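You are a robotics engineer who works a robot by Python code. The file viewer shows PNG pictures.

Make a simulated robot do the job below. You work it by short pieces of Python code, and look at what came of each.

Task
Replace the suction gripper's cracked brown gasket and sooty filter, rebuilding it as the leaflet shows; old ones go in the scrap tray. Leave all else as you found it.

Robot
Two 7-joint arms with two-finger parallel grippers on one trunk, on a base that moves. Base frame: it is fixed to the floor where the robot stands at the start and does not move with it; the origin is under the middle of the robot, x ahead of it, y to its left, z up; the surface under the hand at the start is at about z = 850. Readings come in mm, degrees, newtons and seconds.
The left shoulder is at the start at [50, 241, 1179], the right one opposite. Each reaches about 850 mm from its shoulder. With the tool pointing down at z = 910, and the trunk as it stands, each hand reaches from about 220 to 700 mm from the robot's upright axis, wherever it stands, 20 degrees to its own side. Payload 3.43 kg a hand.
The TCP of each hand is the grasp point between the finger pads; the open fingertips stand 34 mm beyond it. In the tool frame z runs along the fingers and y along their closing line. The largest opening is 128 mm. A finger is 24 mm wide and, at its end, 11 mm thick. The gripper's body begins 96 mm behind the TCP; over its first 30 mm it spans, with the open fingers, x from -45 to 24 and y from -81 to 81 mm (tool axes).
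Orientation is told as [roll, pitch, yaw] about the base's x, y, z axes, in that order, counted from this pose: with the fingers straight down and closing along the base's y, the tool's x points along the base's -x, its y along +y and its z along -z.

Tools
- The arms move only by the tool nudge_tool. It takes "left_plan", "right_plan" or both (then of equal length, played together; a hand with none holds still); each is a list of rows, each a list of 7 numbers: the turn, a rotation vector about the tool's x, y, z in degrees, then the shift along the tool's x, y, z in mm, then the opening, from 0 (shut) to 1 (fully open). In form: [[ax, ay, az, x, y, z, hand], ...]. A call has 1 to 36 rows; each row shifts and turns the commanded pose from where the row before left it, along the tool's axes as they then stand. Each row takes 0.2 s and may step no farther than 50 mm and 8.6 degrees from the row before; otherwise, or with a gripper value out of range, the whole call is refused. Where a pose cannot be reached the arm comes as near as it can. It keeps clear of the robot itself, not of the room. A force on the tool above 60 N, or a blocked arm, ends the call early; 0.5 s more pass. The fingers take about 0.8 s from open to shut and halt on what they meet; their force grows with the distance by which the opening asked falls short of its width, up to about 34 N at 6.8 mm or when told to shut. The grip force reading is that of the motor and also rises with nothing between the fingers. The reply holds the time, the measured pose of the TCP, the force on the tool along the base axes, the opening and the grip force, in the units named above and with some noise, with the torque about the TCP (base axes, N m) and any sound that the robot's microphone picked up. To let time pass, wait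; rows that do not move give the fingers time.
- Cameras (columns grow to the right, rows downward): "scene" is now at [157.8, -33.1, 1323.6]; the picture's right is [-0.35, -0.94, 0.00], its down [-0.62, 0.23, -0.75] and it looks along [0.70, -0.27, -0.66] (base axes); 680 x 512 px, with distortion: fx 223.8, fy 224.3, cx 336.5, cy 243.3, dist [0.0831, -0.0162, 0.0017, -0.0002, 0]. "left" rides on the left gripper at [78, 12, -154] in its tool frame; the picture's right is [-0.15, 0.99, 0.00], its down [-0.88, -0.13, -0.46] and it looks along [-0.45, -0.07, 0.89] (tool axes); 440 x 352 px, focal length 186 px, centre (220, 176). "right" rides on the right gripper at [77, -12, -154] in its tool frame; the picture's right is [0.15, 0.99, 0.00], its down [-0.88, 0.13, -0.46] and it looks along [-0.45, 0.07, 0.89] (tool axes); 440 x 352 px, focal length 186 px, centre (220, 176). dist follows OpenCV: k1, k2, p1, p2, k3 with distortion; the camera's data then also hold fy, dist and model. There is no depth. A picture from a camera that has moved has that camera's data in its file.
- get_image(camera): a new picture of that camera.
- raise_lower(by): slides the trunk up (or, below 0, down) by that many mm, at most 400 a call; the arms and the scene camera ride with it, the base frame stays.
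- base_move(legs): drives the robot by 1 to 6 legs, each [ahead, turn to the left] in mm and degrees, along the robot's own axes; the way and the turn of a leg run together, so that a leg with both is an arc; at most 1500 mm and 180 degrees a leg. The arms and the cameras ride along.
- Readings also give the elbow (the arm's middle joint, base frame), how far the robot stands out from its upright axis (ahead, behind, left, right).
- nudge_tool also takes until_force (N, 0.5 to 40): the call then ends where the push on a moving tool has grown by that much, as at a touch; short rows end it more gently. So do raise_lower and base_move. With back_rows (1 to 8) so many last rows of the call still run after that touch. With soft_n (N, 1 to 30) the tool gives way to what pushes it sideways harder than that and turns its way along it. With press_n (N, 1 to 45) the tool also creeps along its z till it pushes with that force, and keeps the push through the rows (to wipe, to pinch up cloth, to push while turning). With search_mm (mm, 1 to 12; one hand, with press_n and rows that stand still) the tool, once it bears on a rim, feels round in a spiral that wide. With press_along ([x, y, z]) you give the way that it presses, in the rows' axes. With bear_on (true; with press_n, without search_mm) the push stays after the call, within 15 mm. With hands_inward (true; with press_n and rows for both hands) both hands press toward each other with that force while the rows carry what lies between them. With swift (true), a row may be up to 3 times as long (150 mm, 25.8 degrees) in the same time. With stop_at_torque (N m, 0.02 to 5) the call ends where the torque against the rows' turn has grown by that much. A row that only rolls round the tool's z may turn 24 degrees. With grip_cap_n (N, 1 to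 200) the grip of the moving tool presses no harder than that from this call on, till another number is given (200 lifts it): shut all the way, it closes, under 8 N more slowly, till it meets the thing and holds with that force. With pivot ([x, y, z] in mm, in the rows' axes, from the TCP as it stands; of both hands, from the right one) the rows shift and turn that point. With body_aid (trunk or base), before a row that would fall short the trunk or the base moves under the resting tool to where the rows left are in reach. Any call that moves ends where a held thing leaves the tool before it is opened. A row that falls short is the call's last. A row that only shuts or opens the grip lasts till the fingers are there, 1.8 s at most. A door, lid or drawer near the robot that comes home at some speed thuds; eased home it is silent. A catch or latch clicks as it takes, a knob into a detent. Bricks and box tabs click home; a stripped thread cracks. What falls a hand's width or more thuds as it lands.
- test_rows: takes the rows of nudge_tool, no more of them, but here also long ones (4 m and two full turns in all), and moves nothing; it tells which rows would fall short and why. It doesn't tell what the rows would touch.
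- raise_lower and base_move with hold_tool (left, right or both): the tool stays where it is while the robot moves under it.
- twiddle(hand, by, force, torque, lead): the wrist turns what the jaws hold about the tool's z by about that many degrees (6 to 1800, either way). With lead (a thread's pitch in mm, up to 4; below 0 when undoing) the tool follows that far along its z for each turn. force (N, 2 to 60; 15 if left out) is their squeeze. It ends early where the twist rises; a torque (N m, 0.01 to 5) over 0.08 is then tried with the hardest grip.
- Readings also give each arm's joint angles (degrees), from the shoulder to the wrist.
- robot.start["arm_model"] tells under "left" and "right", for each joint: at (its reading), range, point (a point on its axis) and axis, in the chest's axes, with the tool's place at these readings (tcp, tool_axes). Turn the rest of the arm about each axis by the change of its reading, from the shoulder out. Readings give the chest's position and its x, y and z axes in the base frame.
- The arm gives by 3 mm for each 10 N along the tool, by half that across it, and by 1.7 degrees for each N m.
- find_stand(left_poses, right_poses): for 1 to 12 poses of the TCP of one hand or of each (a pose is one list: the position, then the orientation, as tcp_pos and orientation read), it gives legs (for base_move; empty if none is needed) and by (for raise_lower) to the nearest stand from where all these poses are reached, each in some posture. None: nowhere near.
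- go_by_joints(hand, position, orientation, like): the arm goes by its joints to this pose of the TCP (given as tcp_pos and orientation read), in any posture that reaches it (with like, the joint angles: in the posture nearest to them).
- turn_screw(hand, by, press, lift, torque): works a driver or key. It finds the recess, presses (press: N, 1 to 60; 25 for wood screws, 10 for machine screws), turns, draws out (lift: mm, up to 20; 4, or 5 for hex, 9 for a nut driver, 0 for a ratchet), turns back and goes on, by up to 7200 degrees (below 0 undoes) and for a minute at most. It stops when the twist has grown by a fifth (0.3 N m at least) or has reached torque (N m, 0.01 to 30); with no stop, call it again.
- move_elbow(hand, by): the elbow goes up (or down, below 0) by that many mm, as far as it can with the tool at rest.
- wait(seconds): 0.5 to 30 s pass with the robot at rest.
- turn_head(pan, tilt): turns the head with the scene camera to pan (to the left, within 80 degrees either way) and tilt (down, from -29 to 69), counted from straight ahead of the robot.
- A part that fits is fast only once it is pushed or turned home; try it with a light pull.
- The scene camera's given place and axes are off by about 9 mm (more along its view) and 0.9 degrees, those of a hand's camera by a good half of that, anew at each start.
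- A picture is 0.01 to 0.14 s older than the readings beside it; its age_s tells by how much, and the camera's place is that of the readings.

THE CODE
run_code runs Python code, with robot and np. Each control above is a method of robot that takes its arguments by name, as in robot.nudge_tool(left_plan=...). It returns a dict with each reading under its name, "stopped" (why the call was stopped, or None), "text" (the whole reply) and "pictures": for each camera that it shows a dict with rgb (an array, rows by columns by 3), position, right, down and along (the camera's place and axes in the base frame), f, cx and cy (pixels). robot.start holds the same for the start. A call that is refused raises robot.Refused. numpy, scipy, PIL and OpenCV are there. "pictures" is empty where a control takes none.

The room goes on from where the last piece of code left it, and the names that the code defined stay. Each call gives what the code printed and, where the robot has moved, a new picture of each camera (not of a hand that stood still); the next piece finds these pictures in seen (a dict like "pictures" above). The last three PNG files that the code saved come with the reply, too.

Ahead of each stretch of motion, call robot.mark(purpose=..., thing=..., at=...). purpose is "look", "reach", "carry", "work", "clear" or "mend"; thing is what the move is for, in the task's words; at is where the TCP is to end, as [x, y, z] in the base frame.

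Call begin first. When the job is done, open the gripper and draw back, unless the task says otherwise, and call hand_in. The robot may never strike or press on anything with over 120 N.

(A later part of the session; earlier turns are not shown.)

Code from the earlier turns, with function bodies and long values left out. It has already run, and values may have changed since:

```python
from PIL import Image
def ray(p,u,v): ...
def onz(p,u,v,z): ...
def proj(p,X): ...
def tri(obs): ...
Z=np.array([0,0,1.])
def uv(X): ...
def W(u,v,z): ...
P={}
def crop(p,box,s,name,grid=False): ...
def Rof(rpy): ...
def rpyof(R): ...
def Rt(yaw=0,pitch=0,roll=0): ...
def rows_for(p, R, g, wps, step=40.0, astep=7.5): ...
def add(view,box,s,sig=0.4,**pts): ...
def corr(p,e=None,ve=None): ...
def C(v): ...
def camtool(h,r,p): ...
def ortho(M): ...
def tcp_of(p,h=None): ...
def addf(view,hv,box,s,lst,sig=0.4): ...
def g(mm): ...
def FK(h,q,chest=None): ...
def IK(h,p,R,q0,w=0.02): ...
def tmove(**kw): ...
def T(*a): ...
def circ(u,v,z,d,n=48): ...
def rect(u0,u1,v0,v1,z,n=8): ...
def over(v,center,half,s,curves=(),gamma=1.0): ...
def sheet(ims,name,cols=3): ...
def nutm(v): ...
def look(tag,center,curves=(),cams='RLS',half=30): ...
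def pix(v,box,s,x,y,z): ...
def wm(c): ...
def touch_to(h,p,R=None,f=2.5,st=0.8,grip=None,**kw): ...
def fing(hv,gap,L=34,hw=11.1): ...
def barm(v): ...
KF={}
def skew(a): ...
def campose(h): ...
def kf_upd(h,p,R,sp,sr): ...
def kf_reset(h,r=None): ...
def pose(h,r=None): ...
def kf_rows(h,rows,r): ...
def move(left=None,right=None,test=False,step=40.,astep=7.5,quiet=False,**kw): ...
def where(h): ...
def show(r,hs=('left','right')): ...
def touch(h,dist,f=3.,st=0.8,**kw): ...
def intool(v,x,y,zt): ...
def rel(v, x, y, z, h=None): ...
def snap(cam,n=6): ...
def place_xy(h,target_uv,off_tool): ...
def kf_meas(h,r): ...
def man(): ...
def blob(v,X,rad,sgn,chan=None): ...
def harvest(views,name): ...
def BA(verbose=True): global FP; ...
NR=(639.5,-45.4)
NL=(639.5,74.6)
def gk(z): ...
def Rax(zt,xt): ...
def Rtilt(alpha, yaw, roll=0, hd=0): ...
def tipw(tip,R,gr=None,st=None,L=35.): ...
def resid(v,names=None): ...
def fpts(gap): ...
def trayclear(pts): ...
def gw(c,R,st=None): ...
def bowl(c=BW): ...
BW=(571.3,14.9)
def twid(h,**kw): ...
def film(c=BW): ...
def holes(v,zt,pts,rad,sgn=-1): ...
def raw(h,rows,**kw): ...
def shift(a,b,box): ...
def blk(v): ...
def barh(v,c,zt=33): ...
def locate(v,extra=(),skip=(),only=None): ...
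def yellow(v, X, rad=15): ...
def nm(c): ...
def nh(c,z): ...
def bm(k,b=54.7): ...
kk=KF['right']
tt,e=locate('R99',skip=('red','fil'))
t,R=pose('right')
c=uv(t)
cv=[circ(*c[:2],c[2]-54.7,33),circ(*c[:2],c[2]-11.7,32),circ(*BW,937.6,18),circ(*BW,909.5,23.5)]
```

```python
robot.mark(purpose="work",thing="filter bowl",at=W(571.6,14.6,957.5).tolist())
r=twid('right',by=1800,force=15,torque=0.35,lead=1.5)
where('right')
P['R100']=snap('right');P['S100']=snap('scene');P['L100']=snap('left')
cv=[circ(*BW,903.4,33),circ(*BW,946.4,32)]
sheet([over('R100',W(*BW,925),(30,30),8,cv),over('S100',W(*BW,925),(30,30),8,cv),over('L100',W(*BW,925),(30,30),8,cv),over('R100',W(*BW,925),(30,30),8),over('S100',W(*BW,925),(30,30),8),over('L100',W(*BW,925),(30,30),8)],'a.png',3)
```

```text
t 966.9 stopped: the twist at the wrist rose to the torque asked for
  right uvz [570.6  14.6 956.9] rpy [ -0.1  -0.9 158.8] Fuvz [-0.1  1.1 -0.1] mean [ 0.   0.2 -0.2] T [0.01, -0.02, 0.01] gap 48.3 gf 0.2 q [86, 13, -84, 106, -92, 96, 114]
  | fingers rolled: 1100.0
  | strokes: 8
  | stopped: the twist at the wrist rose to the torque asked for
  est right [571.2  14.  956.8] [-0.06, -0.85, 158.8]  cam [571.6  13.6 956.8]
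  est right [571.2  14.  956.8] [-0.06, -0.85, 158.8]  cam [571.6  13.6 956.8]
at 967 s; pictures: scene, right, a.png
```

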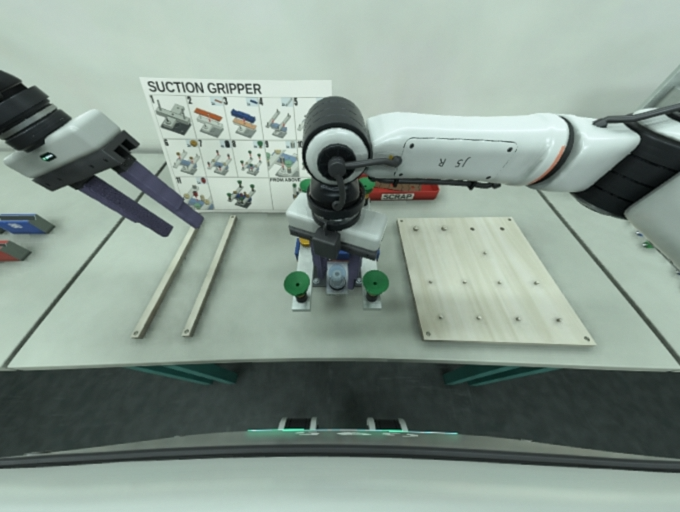

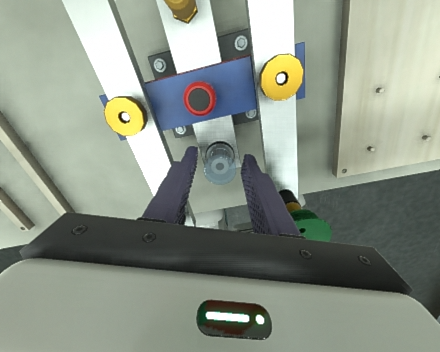

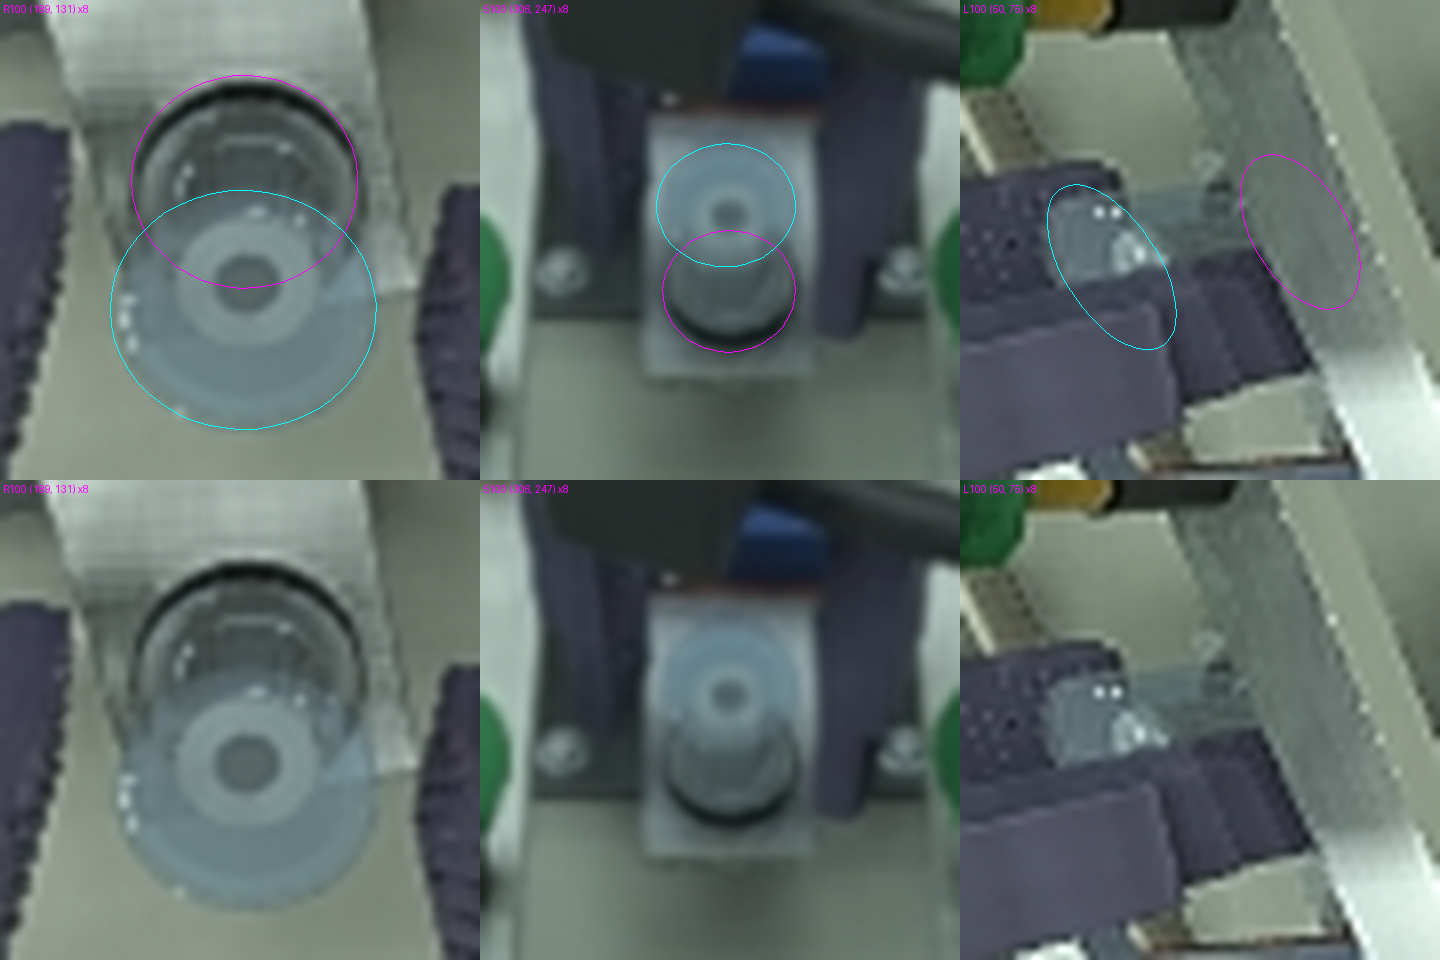

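```python
t,R=pose('right')
robot.mark(purpose="clear",thing="suction gripper",at=W(560,-190,1085).tolist())
r=tmove(right=[(t+24*Z,None,None,12),(t+90*Z,None,None,33),(W(565,-50,1078),None,g(60)),(W(560,-190,1085),None,None)])
where('right')
P['R101']=snap('right');P['S101']=snap('scene');P['L101']=snap('left')
sheet([over('S101',W(639.5,14.6,940),(70,80),6),over('S101',W(928,-157,880),(56,32),7),over('S101',W(639.5,14.6,940),(70,80),6,nm(NL)[:1]+nm(NR)[:1]+[circ(*BW,903.4,33),circ(*BW,946.4,32)])],'a.png',2)
Image.fromarray(P['L101']['rgb']).resize((1320,1056),Image.LANCZOS).save('b.png')
Image.fromarray(P['S101']['rgb']).crop((135,70,340,215)).resize((1435,1015),Image.LANCZOS).save('c.png')
```

```text
10 rows; every row is in reach
t 969.4 stopped: None
  right uvz [ 561.3 -190.9 1086.3] rpy [ -0.2  -0.8 158.8] Fuvz [0.4 0.8 0.2] mean None T [-0.0, -0.02, -0.05] gap 60.3 gf 0.0 q [104, 51, -78, 121, -69, 104, 95]
  est right [ 560.5 -190.8 1085.5] [-0.1, -0.84, 158.83]  cam [ 560.8 -191.8 1086. ]
at 969 s; pictures: scene, right, a.png, b.png, c.png
```

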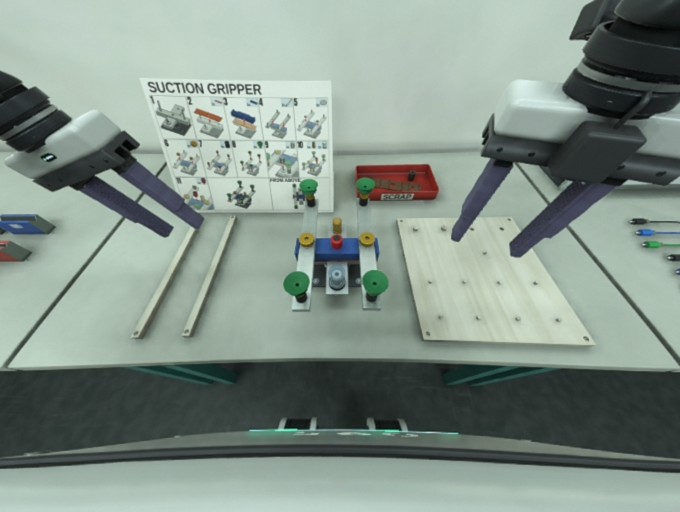

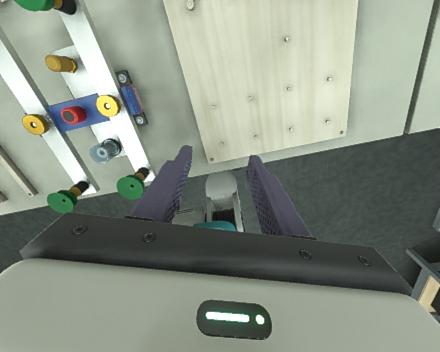

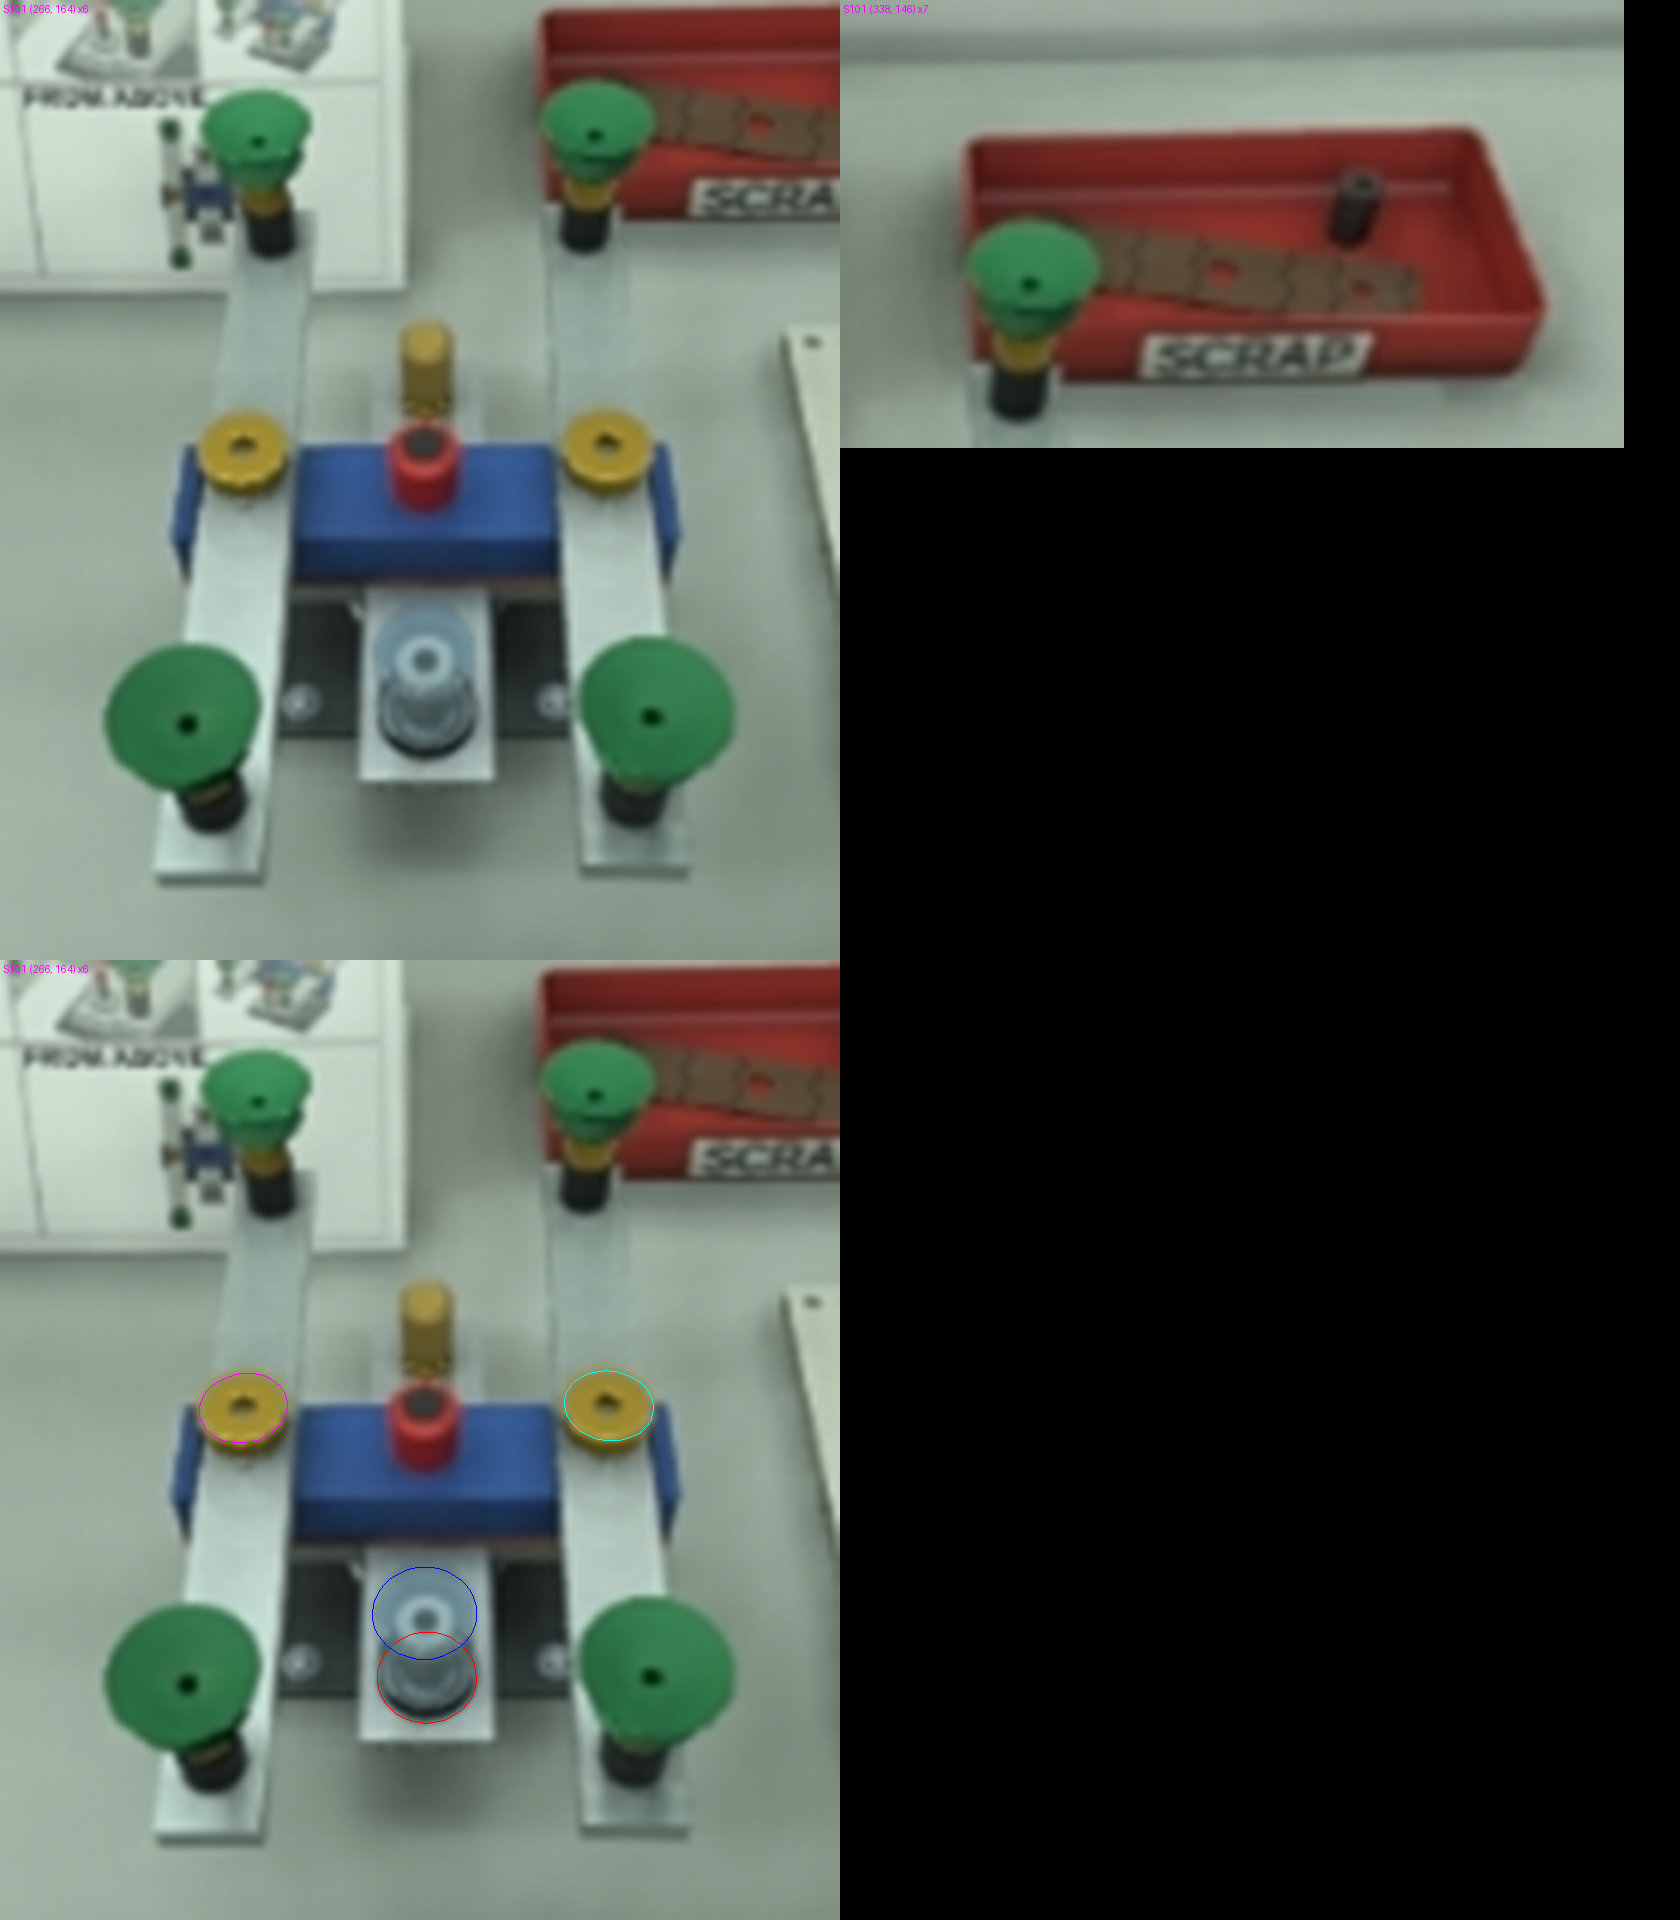

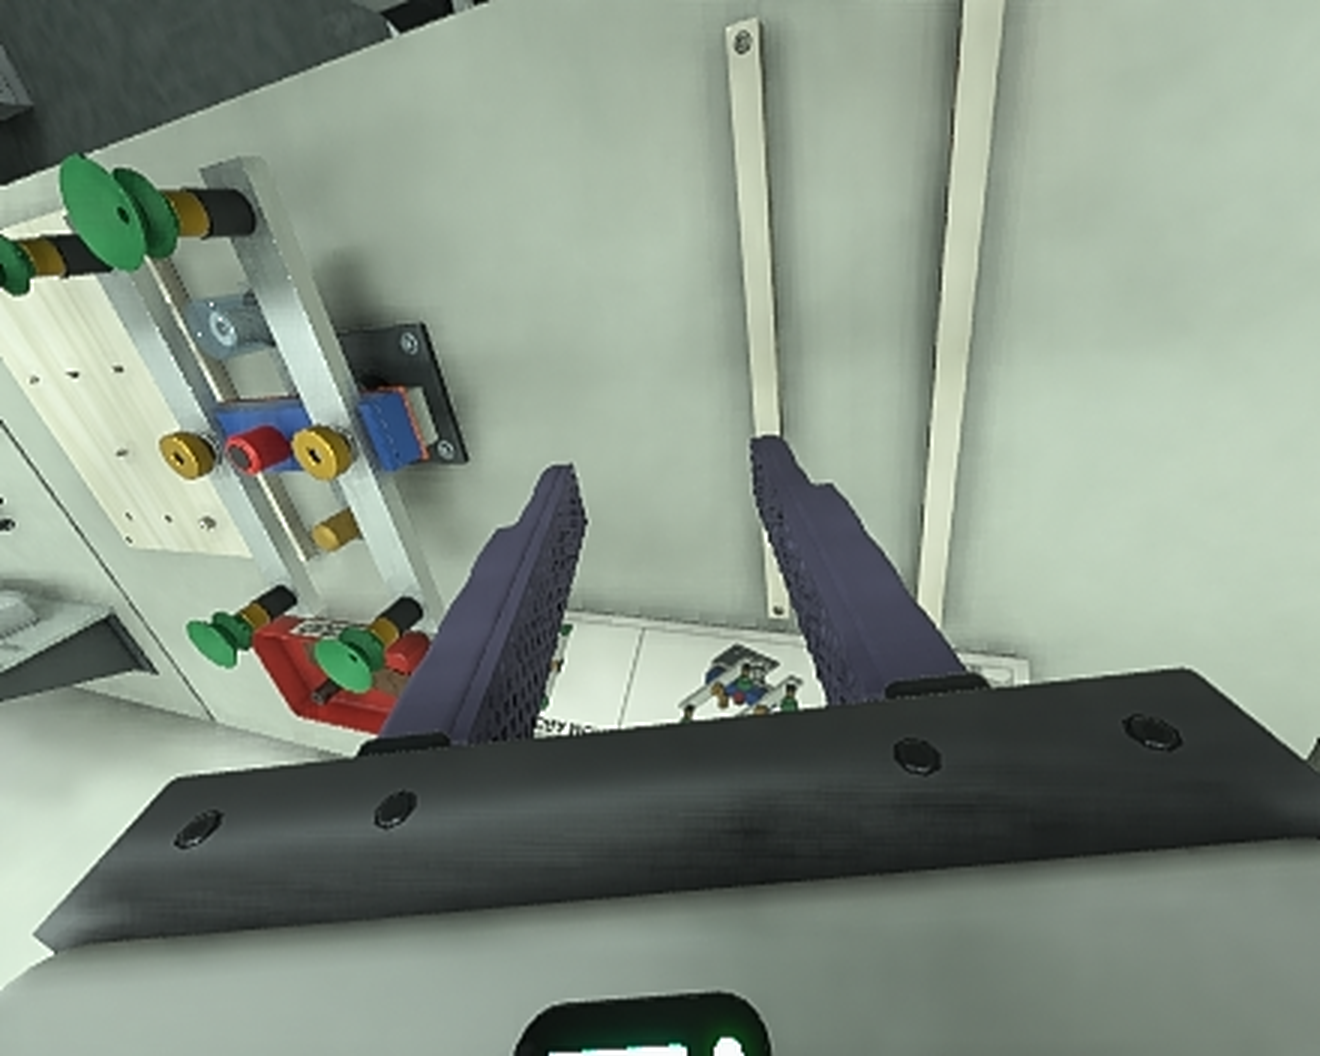

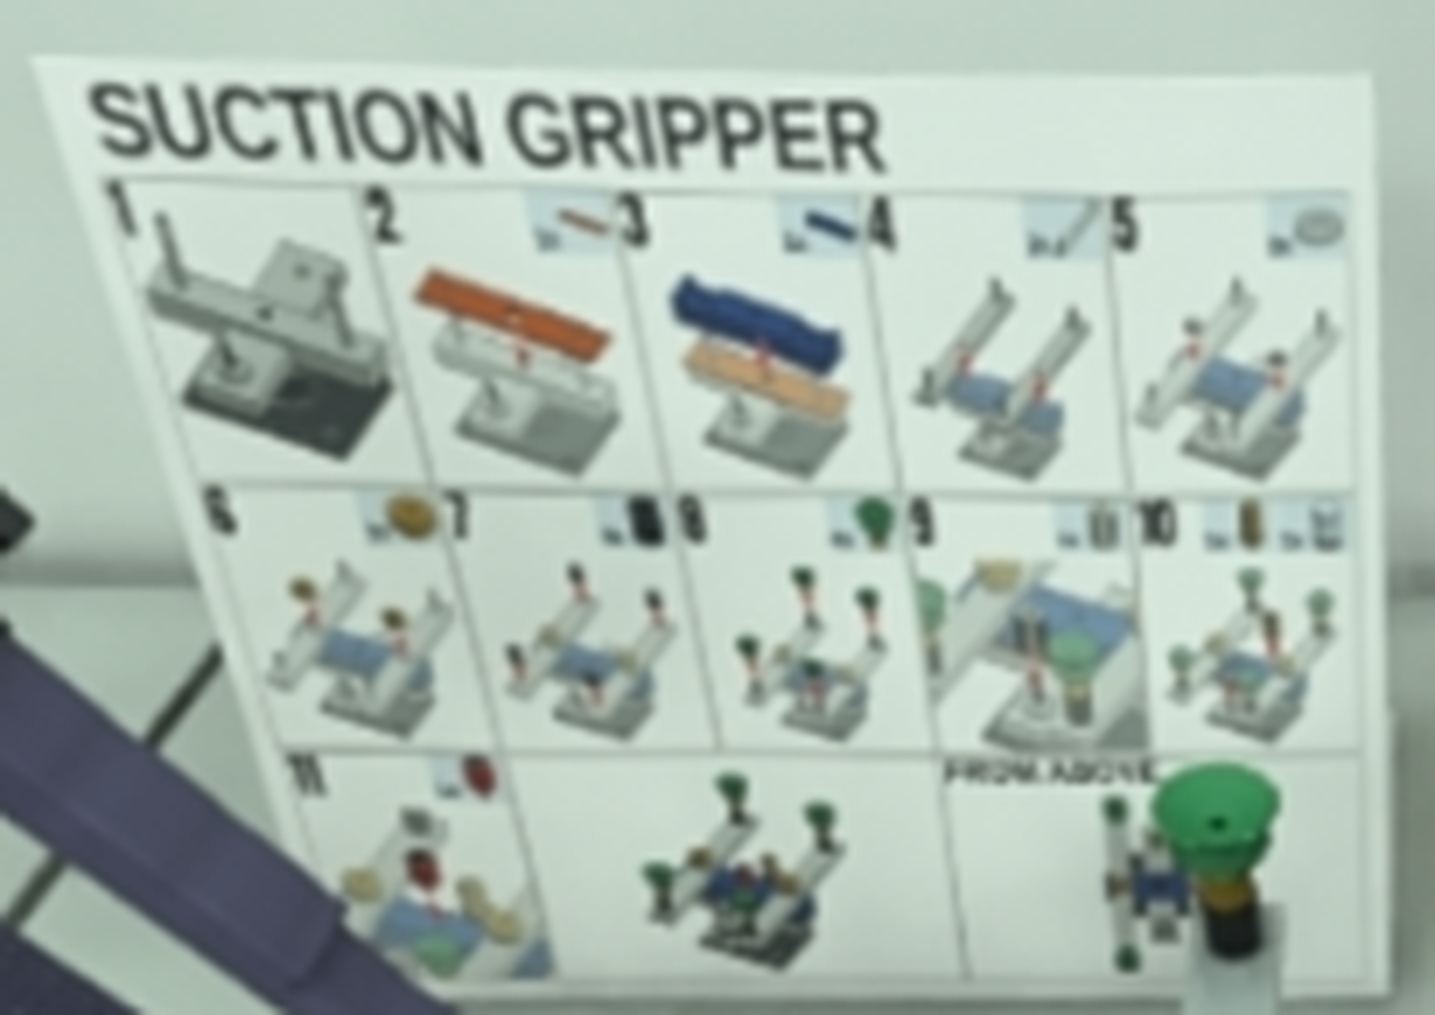

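```python
ims=[Image.fromarray(P[k]['rgb']).crop((0,60,680,380)).resize((1360,640),Image.LANCZOS) for k in ('S1','S101')]
sheet(ims,'a.png',1)
sheet([over(k,W(639.5,14.6,930),(60,70),6) for k in ('S1','S101')],'b.png',2)
```

```text
at 969 s; pictures: a.png, b.png
```

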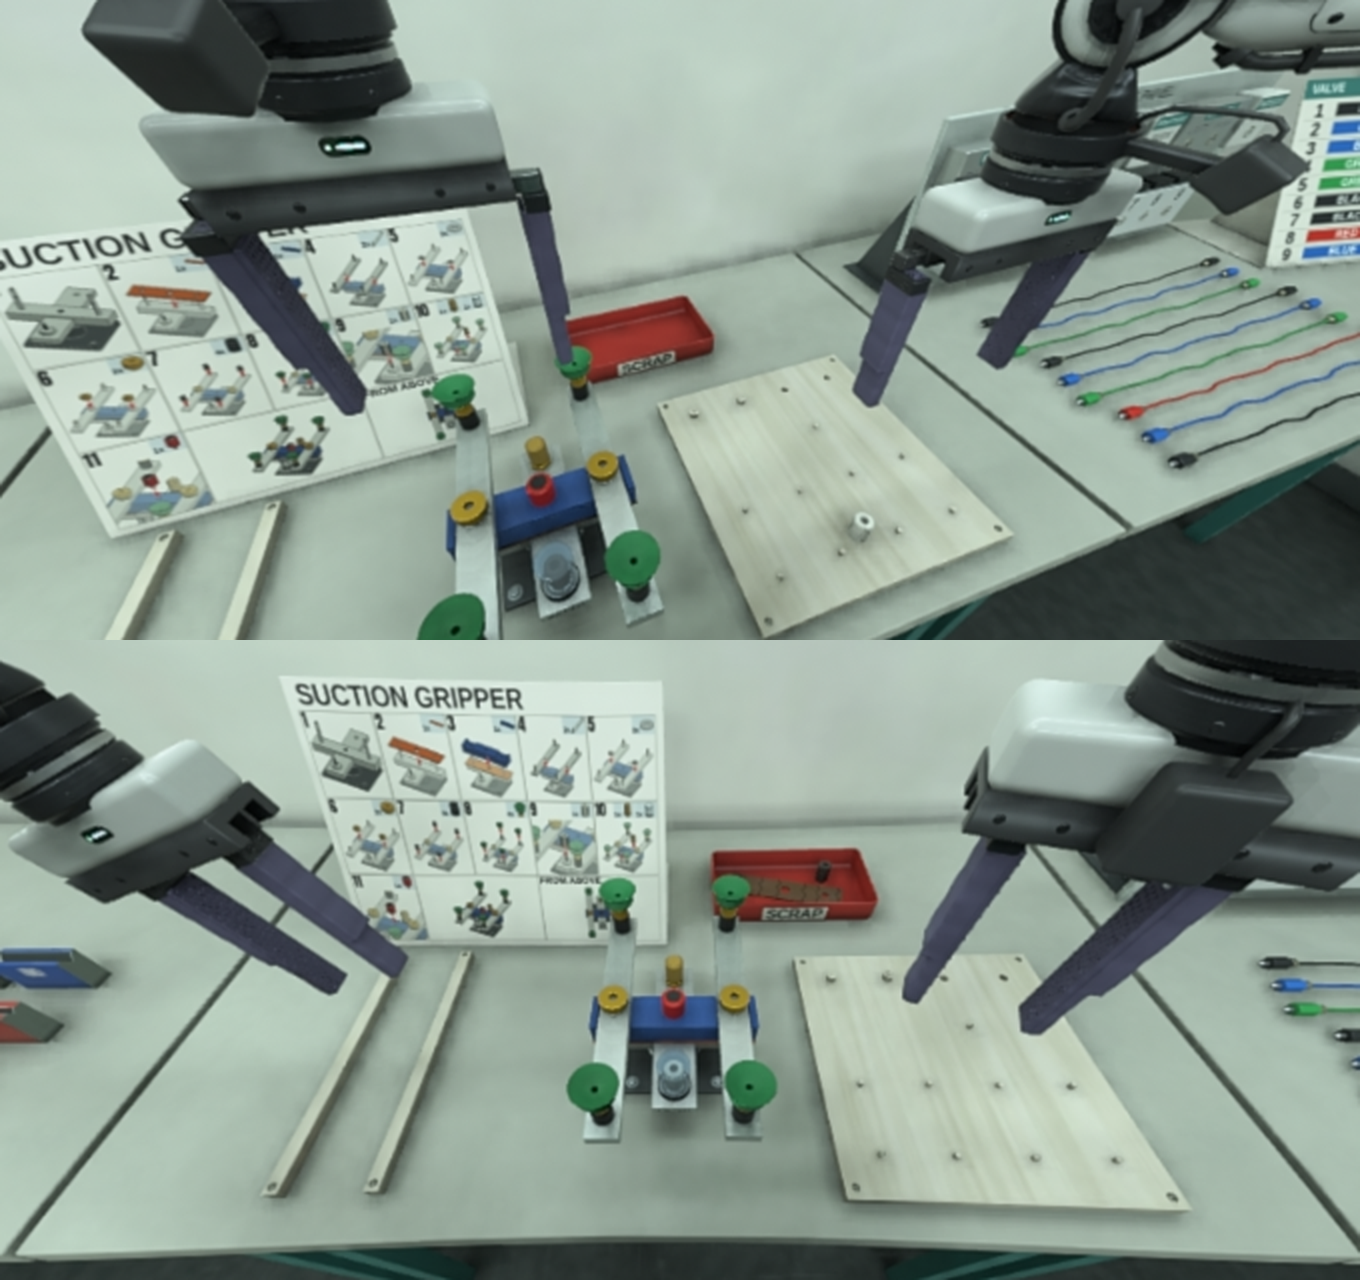

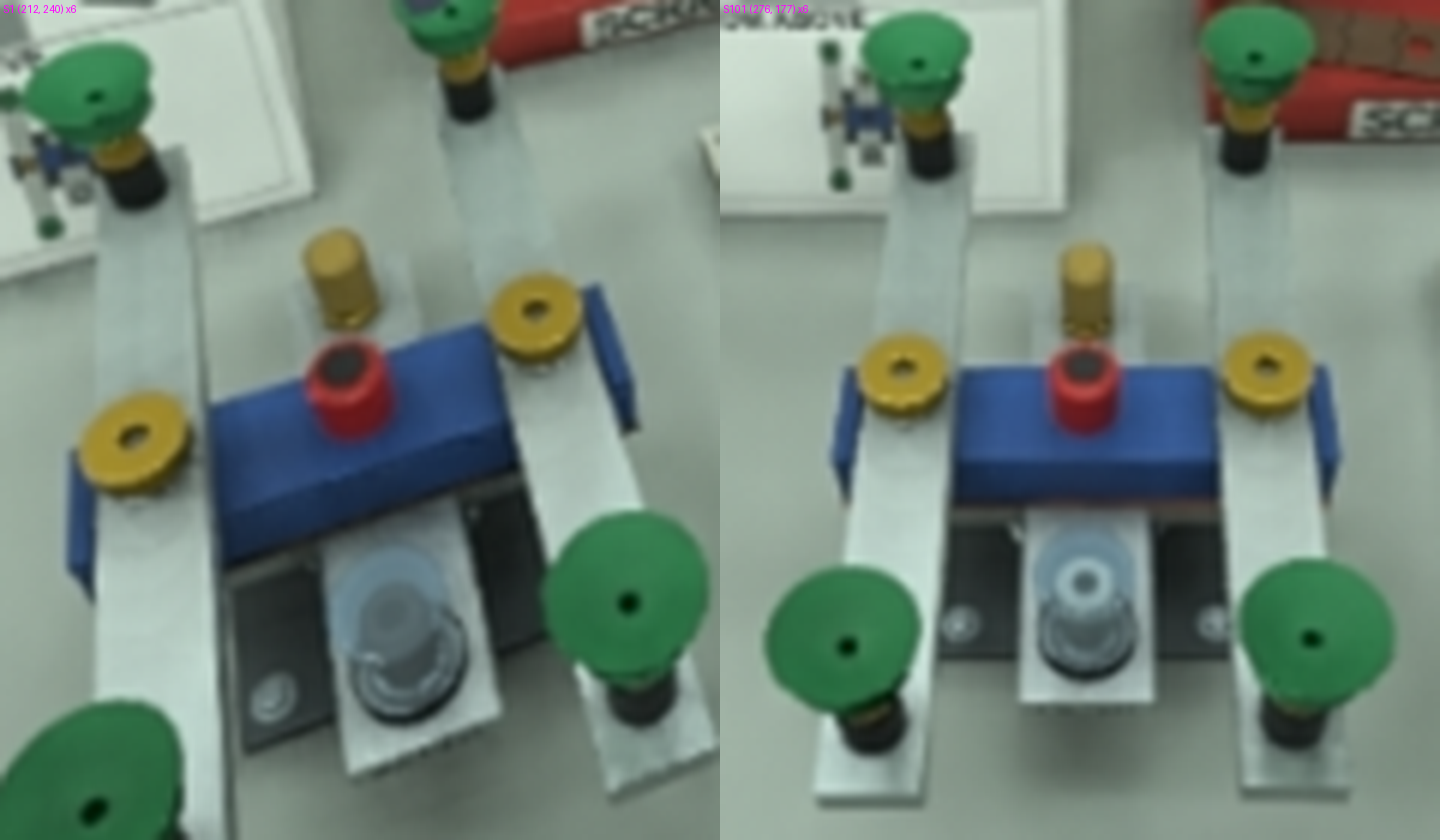

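Request:
hand_in()

```text
Handed in.
```

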